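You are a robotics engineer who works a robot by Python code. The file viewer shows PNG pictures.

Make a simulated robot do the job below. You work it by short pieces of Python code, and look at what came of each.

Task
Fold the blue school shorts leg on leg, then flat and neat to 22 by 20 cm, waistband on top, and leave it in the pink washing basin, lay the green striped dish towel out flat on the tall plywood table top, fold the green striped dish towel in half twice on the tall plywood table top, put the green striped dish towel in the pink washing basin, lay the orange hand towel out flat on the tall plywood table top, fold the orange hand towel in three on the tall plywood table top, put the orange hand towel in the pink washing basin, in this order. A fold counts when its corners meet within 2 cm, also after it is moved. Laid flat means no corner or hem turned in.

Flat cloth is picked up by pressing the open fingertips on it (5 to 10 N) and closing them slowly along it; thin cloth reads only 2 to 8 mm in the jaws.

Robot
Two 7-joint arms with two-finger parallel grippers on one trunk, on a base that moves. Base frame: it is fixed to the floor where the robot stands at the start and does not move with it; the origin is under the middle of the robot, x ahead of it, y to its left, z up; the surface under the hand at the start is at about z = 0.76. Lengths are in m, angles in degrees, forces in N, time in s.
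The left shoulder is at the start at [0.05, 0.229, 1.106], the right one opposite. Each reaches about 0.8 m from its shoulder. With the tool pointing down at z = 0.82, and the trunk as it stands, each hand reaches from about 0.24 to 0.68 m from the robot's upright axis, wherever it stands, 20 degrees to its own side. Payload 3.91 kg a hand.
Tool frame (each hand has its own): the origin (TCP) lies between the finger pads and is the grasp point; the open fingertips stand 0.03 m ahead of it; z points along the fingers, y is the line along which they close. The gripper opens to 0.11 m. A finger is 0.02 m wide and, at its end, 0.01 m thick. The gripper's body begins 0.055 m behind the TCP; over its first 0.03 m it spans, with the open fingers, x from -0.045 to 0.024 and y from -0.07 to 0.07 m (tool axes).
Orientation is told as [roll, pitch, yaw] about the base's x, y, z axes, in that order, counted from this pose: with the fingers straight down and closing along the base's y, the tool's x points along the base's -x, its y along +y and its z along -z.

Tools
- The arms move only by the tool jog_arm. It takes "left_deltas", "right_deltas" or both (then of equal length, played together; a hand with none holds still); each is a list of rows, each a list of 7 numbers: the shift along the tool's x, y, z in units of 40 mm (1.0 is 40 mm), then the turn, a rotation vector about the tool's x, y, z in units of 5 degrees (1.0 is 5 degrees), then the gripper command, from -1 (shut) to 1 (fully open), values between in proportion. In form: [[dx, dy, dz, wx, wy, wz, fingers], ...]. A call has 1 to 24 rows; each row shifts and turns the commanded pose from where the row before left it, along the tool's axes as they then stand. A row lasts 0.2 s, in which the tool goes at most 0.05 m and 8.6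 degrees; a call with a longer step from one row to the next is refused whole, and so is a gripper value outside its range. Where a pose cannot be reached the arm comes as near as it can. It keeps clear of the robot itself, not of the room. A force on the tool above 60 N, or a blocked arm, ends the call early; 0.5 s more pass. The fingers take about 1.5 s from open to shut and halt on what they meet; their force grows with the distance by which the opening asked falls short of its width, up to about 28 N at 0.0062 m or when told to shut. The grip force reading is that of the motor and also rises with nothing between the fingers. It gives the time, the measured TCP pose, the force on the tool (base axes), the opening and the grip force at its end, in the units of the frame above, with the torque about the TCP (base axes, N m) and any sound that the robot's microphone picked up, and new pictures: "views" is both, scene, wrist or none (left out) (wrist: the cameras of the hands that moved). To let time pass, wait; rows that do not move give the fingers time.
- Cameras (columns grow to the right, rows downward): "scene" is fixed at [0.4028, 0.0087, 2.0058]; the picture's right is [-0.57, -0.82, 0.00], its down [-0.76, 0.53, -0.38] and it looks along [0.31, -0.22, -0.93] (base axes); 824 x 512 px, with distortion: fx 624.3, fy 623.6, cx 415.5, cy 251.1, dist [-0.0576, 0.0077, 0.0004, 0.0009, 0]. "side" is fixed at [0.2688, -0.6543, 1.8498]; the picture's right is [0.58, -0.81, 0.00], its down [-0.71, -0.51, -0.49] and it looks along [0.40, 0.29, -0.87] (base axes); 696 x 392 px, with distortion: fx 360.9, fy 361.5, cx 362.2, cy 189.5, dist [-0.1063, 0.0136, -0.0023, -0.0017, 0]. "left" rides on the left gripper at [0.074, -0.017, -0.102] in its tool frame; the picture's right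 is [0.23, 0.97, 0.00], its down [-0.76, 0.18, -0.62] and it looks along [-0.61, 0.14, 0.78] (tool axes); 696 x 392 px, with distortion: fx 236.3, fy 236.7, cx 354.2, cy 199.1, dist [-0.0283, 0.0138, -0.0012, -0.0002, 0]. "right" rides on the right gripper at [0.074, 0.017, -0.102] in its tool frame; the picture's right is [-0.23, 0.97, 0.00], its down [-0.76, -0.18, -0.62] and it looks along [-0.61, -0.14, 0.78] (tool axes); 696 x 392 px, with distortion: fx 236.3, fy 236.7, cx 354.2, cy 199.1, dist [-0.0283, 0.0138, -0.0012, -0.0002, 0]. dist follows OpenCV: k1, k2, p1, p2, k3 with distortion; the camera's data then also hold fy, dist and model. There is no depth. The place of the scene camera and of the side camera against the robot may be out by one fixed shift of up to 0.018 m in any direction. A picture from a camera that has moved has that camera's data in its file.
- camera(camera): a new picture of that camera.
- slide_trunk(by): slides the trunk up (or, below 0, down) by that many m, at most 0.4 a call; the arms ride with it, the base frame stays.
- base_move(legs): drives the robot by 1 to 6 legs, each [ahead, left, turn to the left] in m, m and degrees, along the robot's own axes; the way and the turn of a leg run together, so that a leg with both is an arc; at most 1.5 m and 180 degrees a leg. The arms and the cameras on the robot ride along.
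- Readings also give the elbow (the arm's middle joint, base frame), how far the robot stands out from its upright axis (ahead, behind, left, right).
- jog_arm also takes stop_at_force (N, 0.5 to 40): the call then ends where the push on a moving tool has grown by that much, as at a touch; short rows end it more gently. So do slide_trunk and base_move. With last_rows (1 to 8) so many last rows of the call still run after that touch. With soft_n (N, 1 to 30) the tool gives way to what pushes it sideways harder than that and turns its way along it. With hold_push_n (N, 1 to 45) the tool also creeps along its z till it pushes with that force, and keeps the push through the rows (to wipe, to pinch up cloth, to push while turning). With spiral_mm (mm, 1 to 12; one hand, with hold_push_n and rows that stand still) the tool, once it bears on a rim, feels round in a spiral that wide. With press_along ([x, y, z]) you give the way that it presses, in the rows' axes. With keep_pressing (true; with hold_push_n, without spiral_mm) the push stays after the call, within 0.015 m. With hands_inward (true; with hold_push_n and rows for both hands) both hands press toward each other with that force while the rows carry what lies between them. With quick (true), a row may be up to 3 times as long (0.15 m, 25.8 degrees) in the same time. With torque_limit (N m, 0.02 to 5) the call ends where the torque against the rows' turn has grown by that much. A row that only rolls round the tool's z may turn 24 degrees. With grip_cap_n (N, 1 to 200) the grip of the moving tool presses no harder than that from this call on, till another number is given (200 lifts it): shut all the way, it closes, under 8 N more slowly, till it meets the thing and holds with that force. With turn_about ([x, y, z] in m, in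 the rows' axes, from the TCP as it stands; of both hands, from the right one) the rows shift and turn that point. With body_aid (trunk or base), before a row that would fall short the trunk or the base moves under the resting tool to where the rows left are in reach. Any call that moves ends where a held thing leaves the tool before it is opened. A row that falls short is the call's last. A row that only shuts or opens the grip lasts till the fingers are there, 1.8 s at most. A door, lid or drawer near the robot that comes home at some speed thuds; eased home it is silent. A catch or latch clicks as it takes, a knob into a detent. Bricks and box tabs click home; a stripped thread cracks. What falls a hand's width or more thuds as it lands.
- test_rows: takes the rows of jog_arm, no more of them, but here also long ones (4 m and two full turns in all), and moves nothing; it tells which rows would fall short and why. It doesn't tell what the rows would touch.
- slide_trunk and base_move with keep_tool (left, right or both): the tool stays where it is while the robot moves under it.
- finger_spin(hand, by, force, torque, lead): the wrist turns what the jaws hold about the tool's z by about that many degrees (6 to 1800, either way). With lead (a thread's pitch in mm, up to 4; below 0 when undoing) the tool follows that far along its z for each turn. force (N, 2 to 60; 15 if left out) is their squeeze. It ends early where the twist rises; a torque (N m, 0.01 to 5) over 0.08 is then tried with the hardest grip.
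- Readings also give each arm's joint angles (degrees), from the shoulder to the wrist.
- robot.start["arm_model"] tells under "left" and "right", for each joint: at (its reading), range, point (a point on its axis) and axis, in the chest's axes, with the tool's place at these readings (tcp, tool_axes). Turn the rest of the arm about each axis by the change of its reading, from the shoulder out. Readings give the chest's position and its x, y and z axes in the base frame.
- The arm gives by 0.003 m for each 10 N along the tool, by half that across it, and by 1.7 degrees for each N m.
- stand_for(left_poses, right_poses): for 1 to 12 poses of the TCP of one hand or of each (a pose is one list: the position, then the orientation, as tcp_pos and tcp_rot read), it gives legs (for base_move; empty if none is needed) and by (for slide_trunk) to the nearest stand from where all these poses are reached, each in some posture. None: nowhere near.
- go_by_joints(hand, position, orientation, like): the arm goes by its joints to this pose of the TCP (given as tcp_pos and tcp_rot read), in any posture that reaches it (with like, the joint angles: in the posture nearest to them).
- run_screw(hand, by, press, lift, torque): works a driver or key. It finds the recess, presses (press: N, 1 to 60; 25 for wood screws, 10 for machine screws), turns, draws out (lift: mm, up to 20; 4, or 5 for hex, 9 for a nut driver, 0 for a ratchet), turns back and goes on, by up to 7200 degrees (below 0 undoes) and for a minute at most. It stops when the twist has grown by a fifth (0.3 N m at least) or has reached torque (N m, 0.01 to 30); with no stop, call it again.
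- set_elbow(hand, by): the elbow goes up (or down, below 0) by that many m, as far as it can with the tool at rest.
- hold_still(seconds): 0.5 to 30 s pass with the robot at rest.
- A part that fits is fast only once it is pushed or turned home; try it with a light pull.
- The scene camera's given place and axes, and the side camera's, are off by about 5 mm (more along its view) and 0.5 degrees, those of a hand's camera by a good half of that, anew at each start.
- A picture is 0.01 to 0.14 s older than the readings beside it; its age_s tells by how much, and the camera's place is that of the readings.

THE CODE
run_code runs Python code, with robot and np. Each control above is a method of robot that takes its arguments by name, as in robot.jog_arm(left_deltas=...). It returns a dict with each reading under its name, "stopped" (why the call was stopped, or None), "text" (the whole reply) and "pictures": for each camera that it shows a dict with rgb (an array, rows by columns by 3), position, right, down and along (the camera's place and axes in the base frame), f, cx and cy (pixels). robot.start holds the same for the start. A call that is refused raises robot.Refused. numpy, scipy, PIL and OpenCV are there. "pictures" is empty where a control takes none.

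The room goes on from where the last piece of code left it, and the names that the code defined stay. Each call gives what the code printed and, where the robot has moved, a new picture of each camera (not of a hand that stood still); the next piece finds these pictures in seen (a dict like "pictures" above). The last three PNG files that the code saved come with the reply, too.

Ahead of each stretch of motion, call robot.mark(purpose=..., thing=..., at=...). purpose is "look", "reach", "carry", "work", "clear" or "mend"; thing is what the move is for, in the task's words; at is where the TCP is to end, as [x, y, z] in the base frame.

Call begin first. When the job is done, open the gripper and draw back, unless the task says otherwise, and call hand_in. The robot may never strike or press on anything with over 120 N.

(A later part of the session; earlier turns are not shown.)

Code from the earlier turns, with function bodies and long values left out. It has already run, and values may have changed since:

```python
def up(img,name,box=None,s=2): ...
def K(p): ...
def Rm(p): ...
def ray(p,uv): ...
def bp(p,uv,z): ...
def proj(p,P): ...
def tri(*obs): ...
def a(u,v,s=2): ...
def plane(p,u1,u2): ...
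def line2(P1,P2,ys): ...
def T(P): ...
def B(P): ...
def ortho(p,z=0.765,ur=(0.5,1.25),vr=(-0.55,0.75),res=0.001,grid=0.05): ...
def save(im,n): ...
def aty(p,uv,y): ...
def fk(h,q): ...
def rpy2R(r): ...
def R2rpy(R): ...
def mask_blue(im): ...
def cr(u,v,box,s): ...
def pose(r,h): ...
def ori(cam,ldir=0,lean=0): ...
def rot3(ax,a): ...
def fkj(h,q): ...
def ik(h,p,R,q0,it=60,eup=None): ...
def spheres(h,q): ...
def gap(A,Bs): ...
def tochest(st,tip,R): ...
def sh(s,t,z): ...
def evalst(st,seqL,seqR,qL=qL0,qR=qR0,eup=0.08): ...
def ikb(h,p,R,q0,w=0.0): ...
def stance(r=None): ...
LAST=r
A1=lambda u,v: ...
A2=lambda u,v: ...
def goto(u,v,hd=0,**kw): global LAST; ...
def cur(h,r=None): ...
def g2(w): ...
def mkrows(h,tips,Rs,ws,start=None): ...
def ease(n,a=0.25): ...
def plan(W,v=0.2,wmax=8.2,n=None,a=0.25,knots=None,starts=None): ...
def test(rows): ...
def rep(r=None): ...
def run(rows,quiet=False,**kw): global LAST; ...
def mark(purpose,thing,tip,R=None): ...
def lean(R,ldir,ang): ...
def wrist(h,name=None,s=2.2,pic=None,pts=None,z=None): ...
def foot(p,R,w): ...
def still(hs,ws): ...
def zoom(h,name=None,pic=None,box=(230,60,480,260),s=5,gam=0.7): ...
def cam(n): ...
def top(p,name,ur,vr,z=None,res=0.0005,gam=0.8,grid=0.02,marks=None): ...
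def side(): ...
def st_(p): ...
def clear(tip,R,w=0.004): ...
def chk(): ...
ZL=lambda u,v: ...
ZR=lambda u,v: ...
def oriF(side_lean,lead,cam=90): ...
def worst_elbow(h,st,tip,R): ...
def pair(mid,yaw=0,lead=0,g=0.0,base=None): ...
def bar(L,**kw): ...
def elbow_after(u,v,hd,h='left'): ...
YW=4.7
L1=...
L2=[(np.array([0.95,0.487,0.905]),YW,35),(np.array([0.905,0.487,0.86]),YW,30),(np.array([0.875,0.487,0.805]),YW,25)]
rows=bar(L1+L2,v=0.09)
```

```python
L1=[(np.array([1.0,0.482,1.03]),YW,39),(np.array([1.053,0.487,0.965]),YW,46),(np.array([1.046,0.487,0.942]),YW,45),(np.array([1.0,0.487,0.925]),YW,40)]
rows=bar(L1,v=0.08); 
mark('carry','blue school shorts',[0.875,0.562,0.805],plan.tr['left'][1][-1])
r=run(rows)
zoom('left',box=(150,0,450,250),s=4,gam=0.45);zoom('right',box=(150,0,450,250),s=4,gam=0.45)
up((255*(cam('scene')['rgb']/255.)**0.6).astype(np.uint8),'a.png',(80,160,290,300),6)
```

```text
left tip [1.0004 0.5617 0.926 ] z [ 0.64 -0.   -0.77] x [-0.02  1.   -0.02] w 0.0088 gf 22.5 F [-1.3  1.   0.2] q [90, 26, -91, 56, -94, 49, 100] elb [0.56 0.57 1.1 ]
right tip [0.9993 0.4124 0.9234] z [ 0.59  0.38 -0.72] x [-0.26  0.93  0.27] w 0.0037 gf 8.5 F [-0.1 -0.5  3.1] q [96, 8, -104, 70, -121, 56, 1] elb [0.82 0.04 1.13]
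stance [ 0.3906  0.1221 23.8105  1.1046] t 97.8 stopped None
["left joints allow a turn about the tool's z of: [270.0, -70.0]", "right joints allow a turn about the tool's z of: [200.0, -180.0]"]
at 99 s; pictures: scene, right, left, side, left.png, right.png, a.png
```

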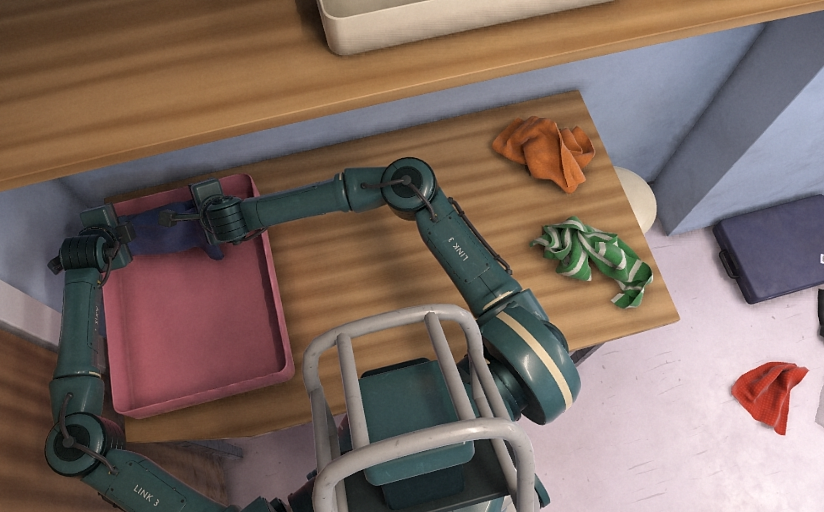

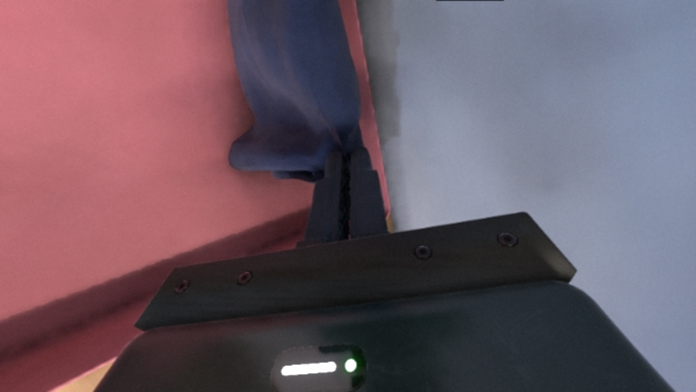

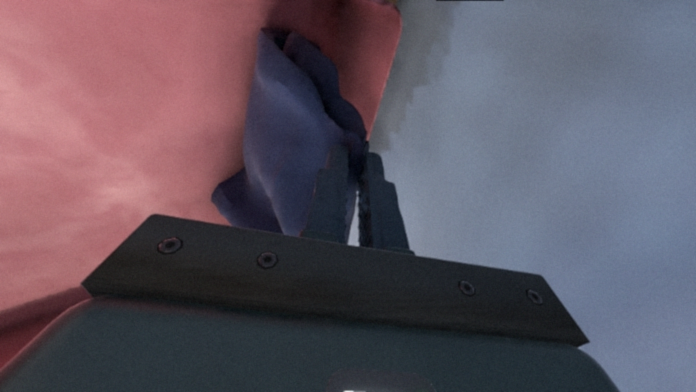

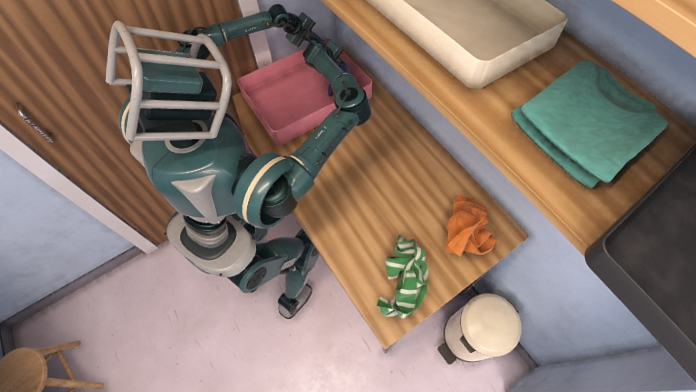

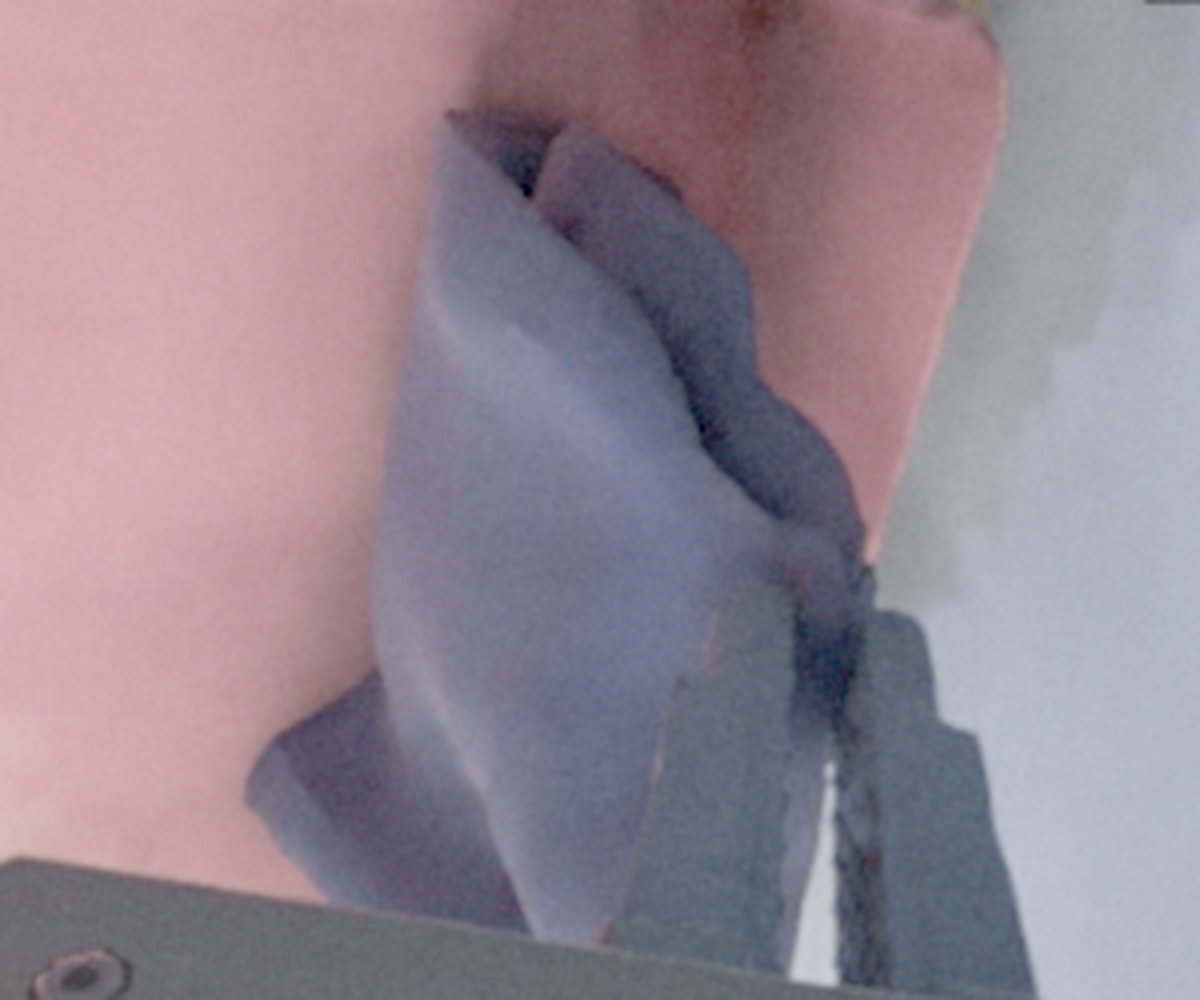

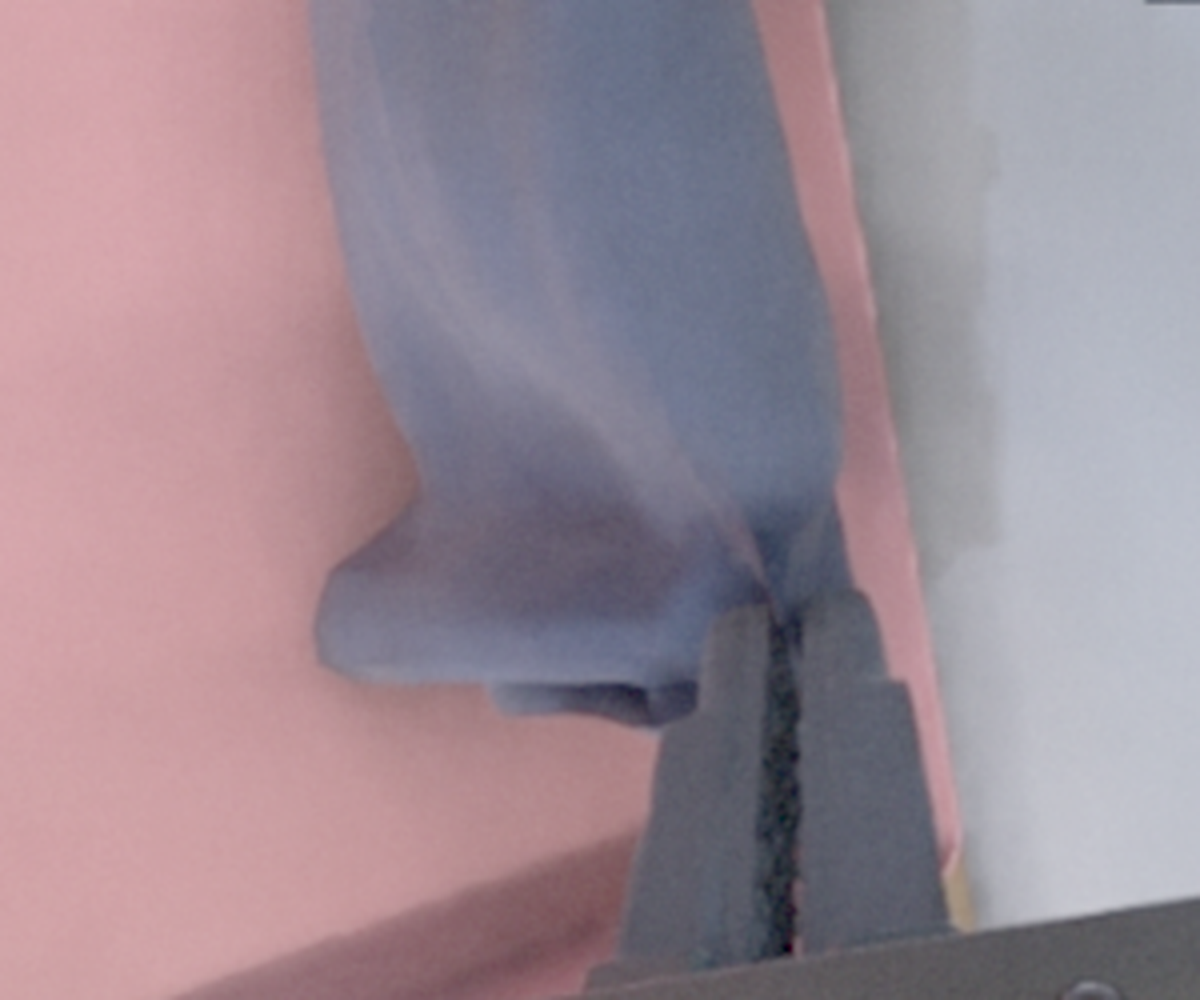

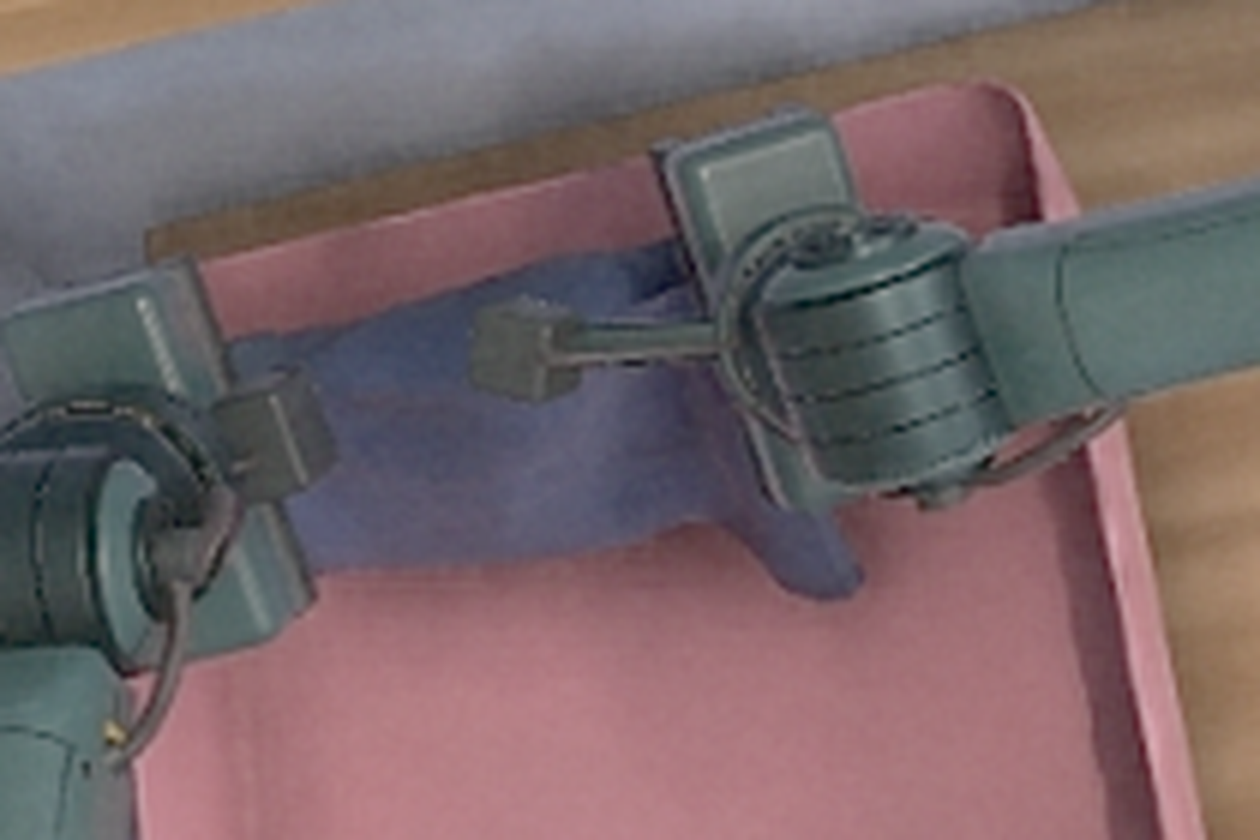

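```python
rows=bar([(np.array([0.955,0.487,0.905]),YW,35),(np.array([0.915,0.487,0.87]),YW,31)],v=0.07)
r=run(rows)
zoom('left',box=(150,0,450,250),s=4,gam=0.45);zoom('right',box=(150,0,450,250),s=4,gam=0.45)
up((255*(cam('scene')['rgb']/255.)**0.6).astype(np.uint8),'a.png',(80,160,290,320),6)
```

```text
left tip [0.9152 0.5627 0.8708] z [ 0.52  0.   -0.86] x [-0.02  1.   -0.01] w 0.0088 gf 23.3 F [-1.4  0.8  0.3] q [88, 38, -96, 76, -99, 53, 110] elb [0.51 0.62 1.1 ]
right tip [0.9147 0.4125 0.8693] z [ 0.47  0.37 -0.8 ] x [-0.21  0.93  0.31] w 0.0037 gf 8.6 F [0.3 0.  3.3] q [93, 8, -105, 81, -121, 60, 13] elb [0.82 0.04 1.12]
stance [ 0.3905  0.1221 23.8105  1.1046] t 101.3 stopped None
["left joints allow a turn about the tool's z of: [280.0, -60.0]", "right joints allow a turn about the tool's z of: [190.0, -190.0]"]
at 101 s; pictures: scene, right, left, side, left.png, right.png, a.png
```

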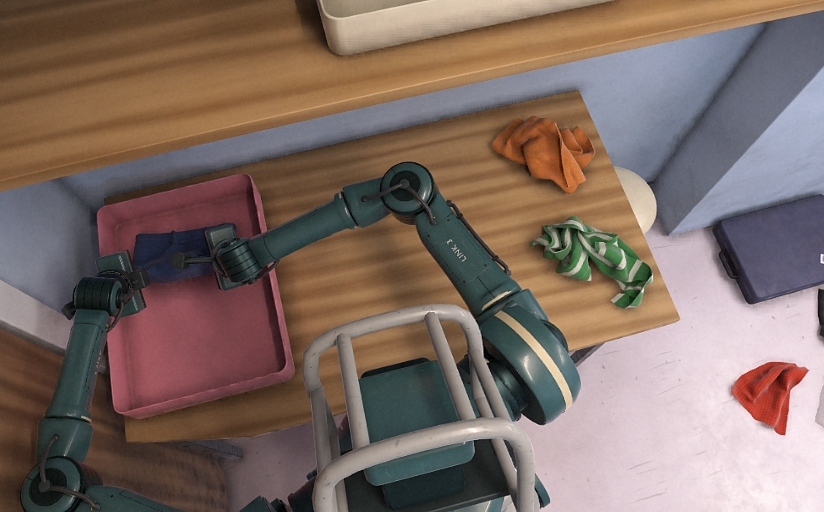

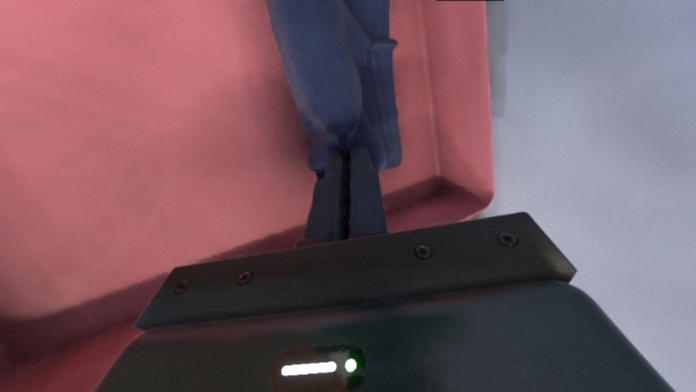

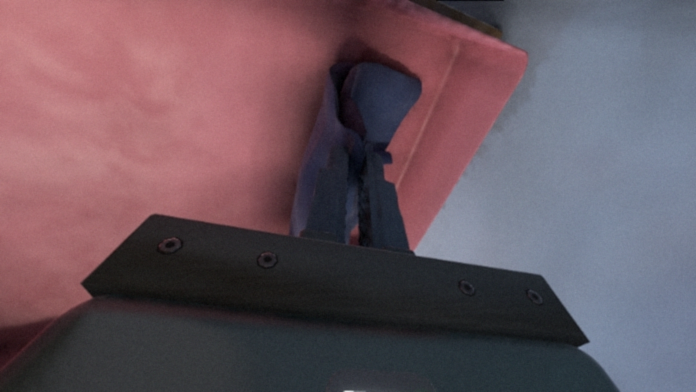

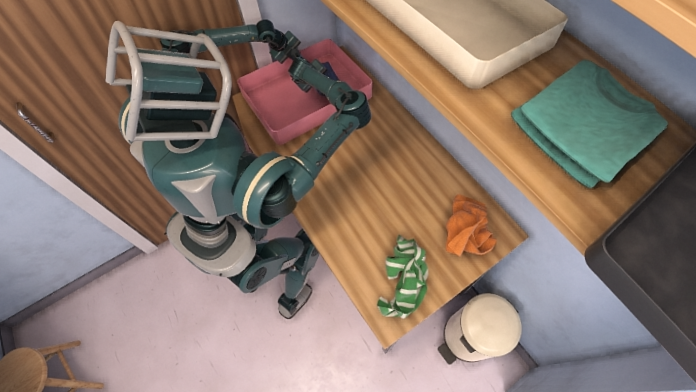

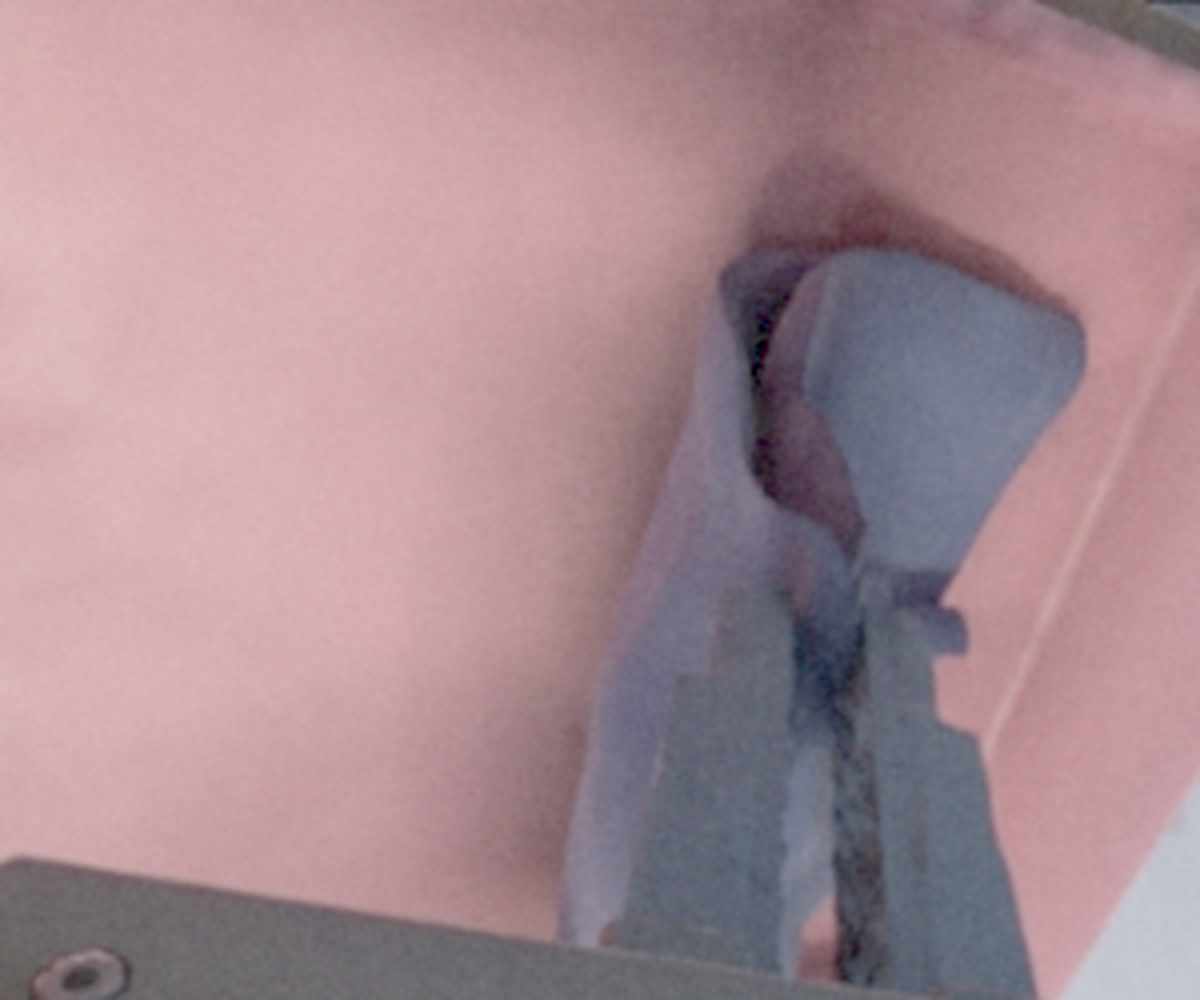

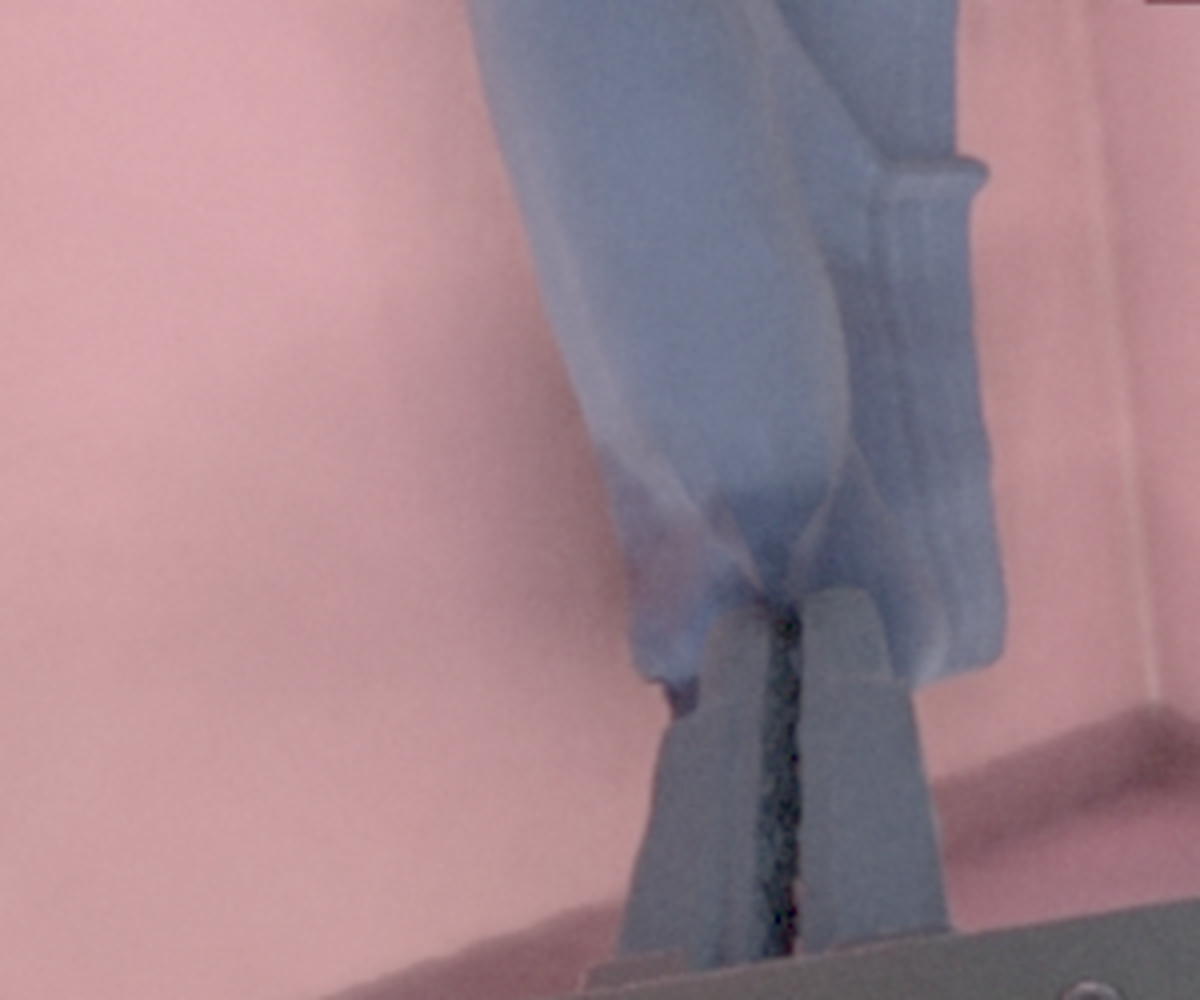

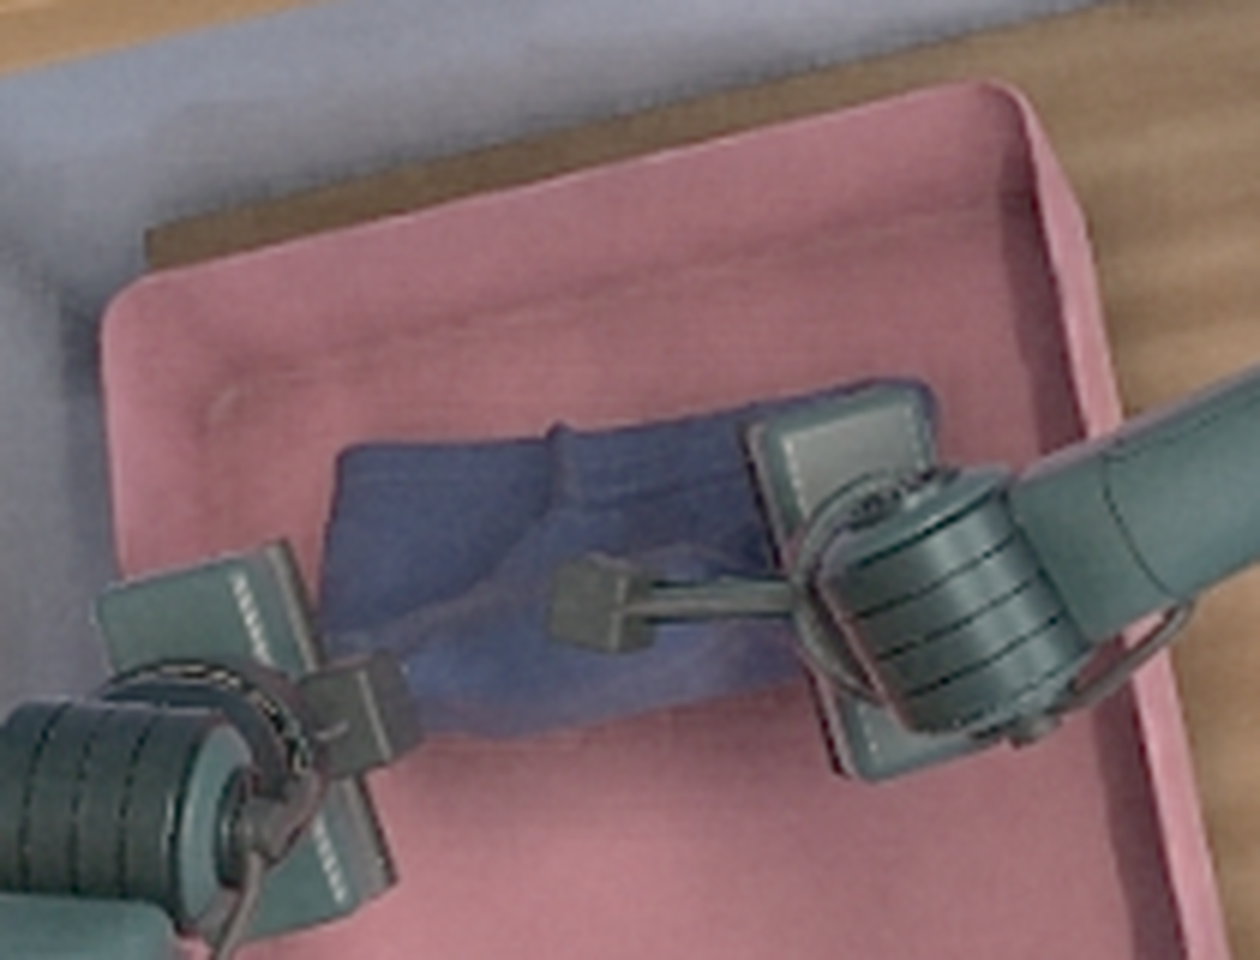

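```python
rows=bar([(np.array([0.888,0.487,0.835]),YW,29),(np.array([0.868,0.487,0.797]),YW,28)],v=0.06); chk()
print(np.round(worst_elbow('left',stance()[0],plan.tr['left'][0][-1],plan.tr['left'][1][-1]),3))
r=run(rows,stop_at_force=6)
zoom('left',box=(200,0,560,250),s=3.5,gam=0.45);zoom('right',box=(200,0,560,250),s=3.5,gam=0.45)
top(cam('scene'),'a.png',(0.76,1.16),(0.28,0.70),z=0.775,res=0.0004,gam=0.6)
```

```text
left body over table 0.08 to basin 0.038 top 1.113
right body over table 0.058 to basin 0.007 top 1.099
[0.484 0.628]
left tip [0.8677 0.5617 0.7985] z [ 0.47  0.   -0.88] x [-0.02  1.   -0.01] w 0.0088 gf 22.4 F [-1.   1.1  0.7] q [82, 43, -99, 83, -105, 49, 114] elb [0.48 0.63 1.07]
right tip [0.8676 0.4134 0.7962] z [ 0.42  0.38 -0.82] x [-0.19  0.92  0.33] w 0.0034 gf 8.5 F [ 0.3 -0.9  3.7] q [85, 5, -108, 82, -128, 58, 21] elb [0.82 0.05 1.08]
stance [ 0.3902  0.1219 23.8105  1.1106] t 105.9 stopped None
["left joints allow a turn about the tool's z of: [280.0, -60.0]", "right joints allow a turn about the tool's z of: [180.0, -210.0]"]
at 106 s; pictures: scene, right, left, side, left.png, right.png, a.png
```

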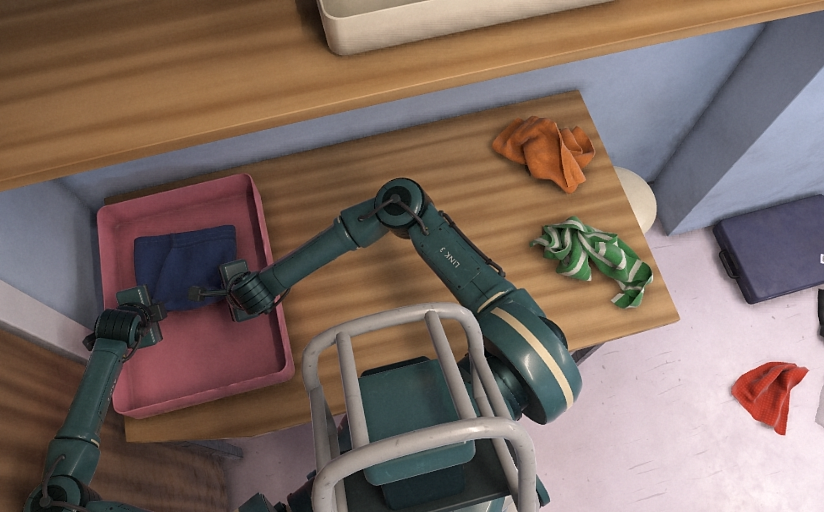

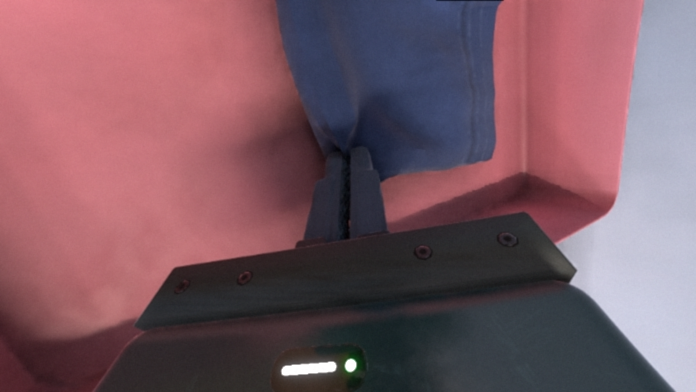

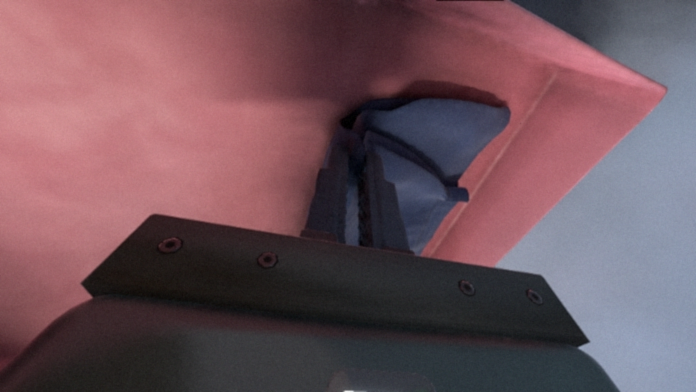

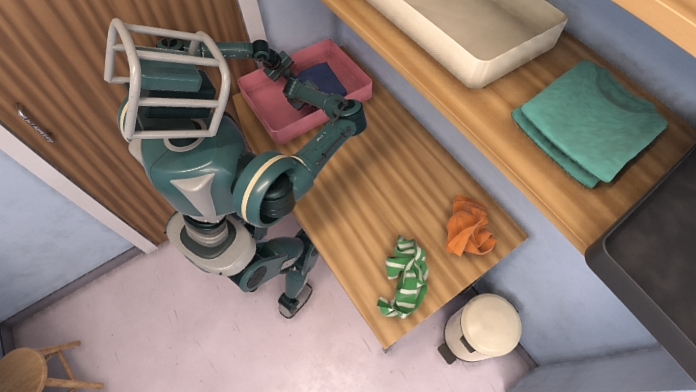

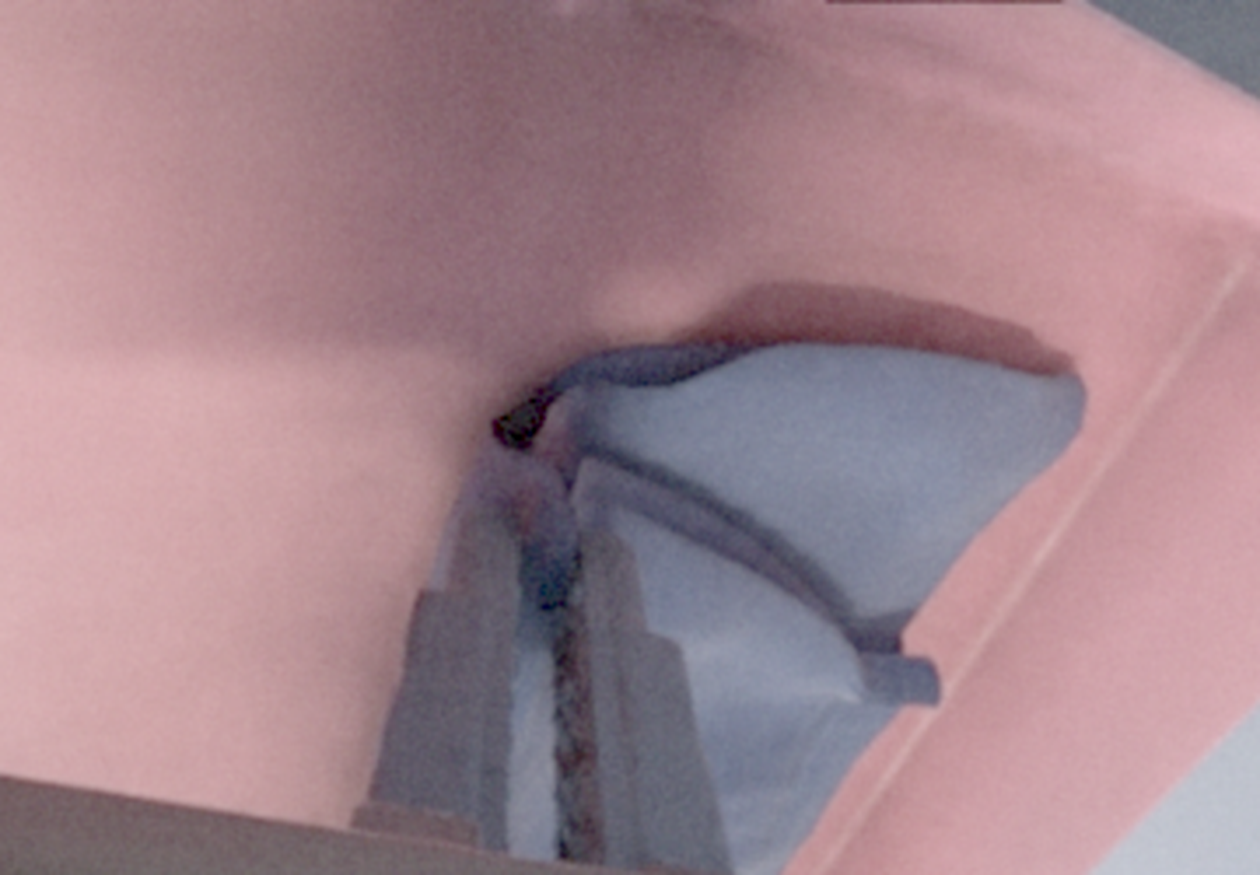

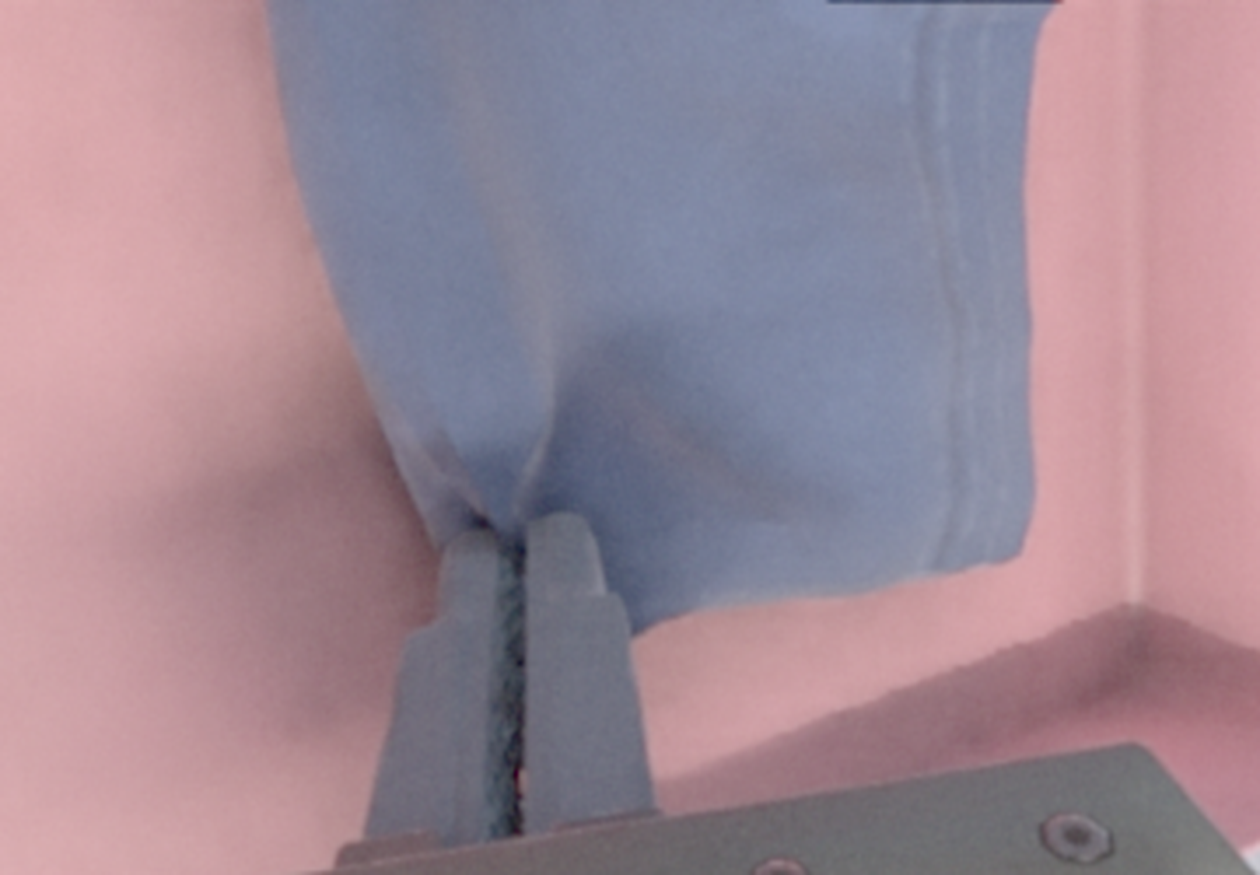

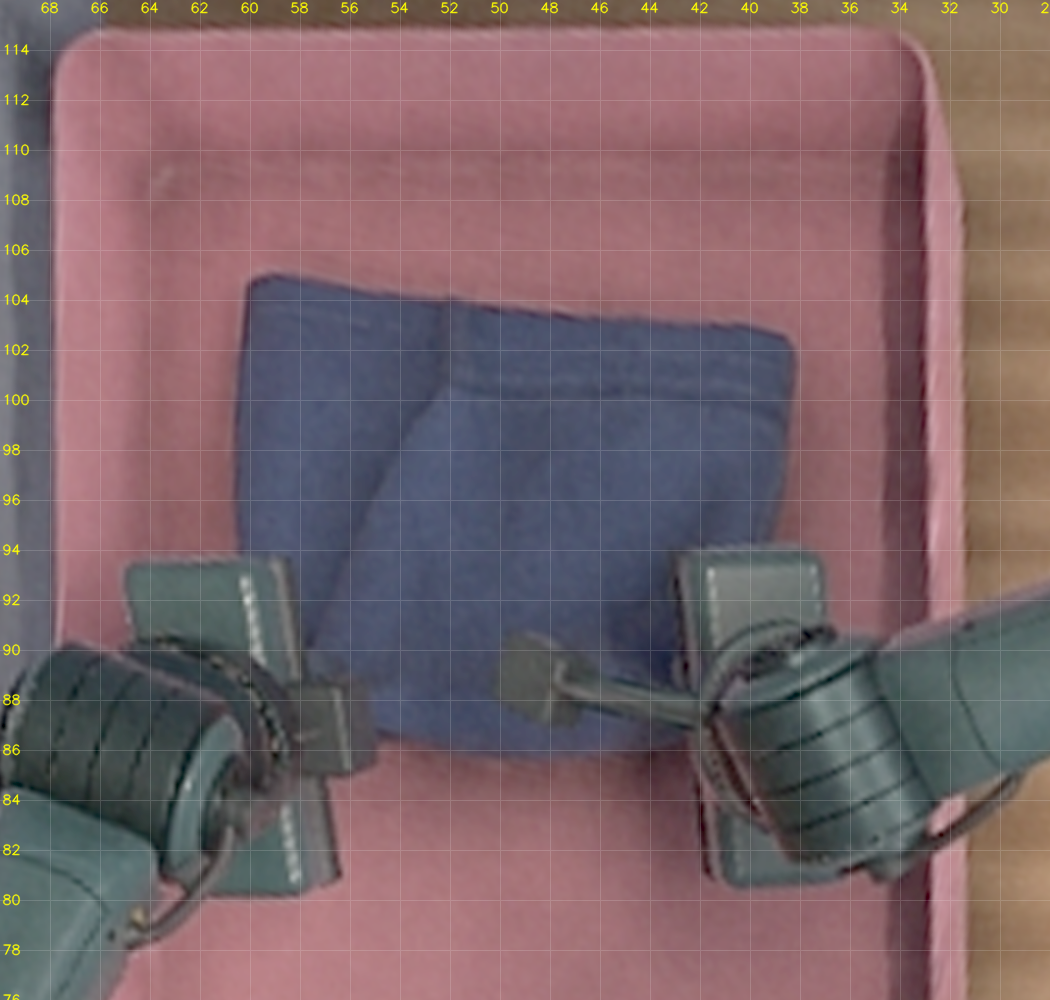

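```python
m=np.array([0.868,0.487,0.797])
rows=bar([(m+[-.002,0,-.004],YW,28,0.0),(m+[-.008,0,-.003],YW,28,0.026),(m+[-.016,0,0.018],YW,26,0.03),(m+[-.005,-0.01,0.09],YW,18,0.03)],n=12,a=0,knots=[0,.1,.45,.7,1]); chk()
print([np.round(worst_elbow('left',stance()[0],t,R)[1],3) for t,R in zip(*plan.tr['left'][:2])])
mark('clear','blue school shorts',plan.tr['left'][0][-1],plan.tr['left'][1][-1])
r=run(rows,grip_cap_n=200)
zoom('left',box=(200,0,560,250),s=3.5,gam=0.45);zoom('right',box=(200,0,560,250),s=3.5,gam=0.45)
top(cam('scene'),'a.png',(0.76,1.16),(0.28,0.70),z=0.775,res=0.0004,gam=0.6)
```

```text
left body over table 0.076 to basin 0.034 top 1.149
right body over table 0.055 to basin 0.007 top 1.137
[np.float64(0.627), np.float64(0.627), np.float64(0.628), np.float64(0.629), np.float64(0.629), np.float64(0.63), np.float64(0.631), np.float64(0.633), np.float64(0.632), np.float64(0.629), np.float64(0.625), np.float64(0.618)]
left tip [0.8623 0.5518 0.8881] z [ 0.3  -0.   -0.95] x [-0.02  1.   -0.01] w 0.0292 gf 0.1 F [-0.7  0.8  0.3] q [92, 39, -95, 79, -93, 70, 109] elb [0.5  0.62 1.12]
right tip [0.8627 0.4013 0.8857] z [ 0.28  0.38 -0.88] x [-0.13  0.93  0.35] w 0.0303 gf 0.0 F [ 0.2 -0.5  1.7] q [92, 11, -98, 86, -109, 64, 11] elb [0.83 0.02 1.12]
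stance [ 0.3902  0.122  23.8105  1.1106] t 108.8 stopped None
["left joints allow a turn about the tool's z of: [280.0, -60.0]", "right joints allow a turn about the tool's z of: [200.0, -180.0]"]
at 109 s; pictures: scene, right, left, side, left.png, right.png, a.png
```

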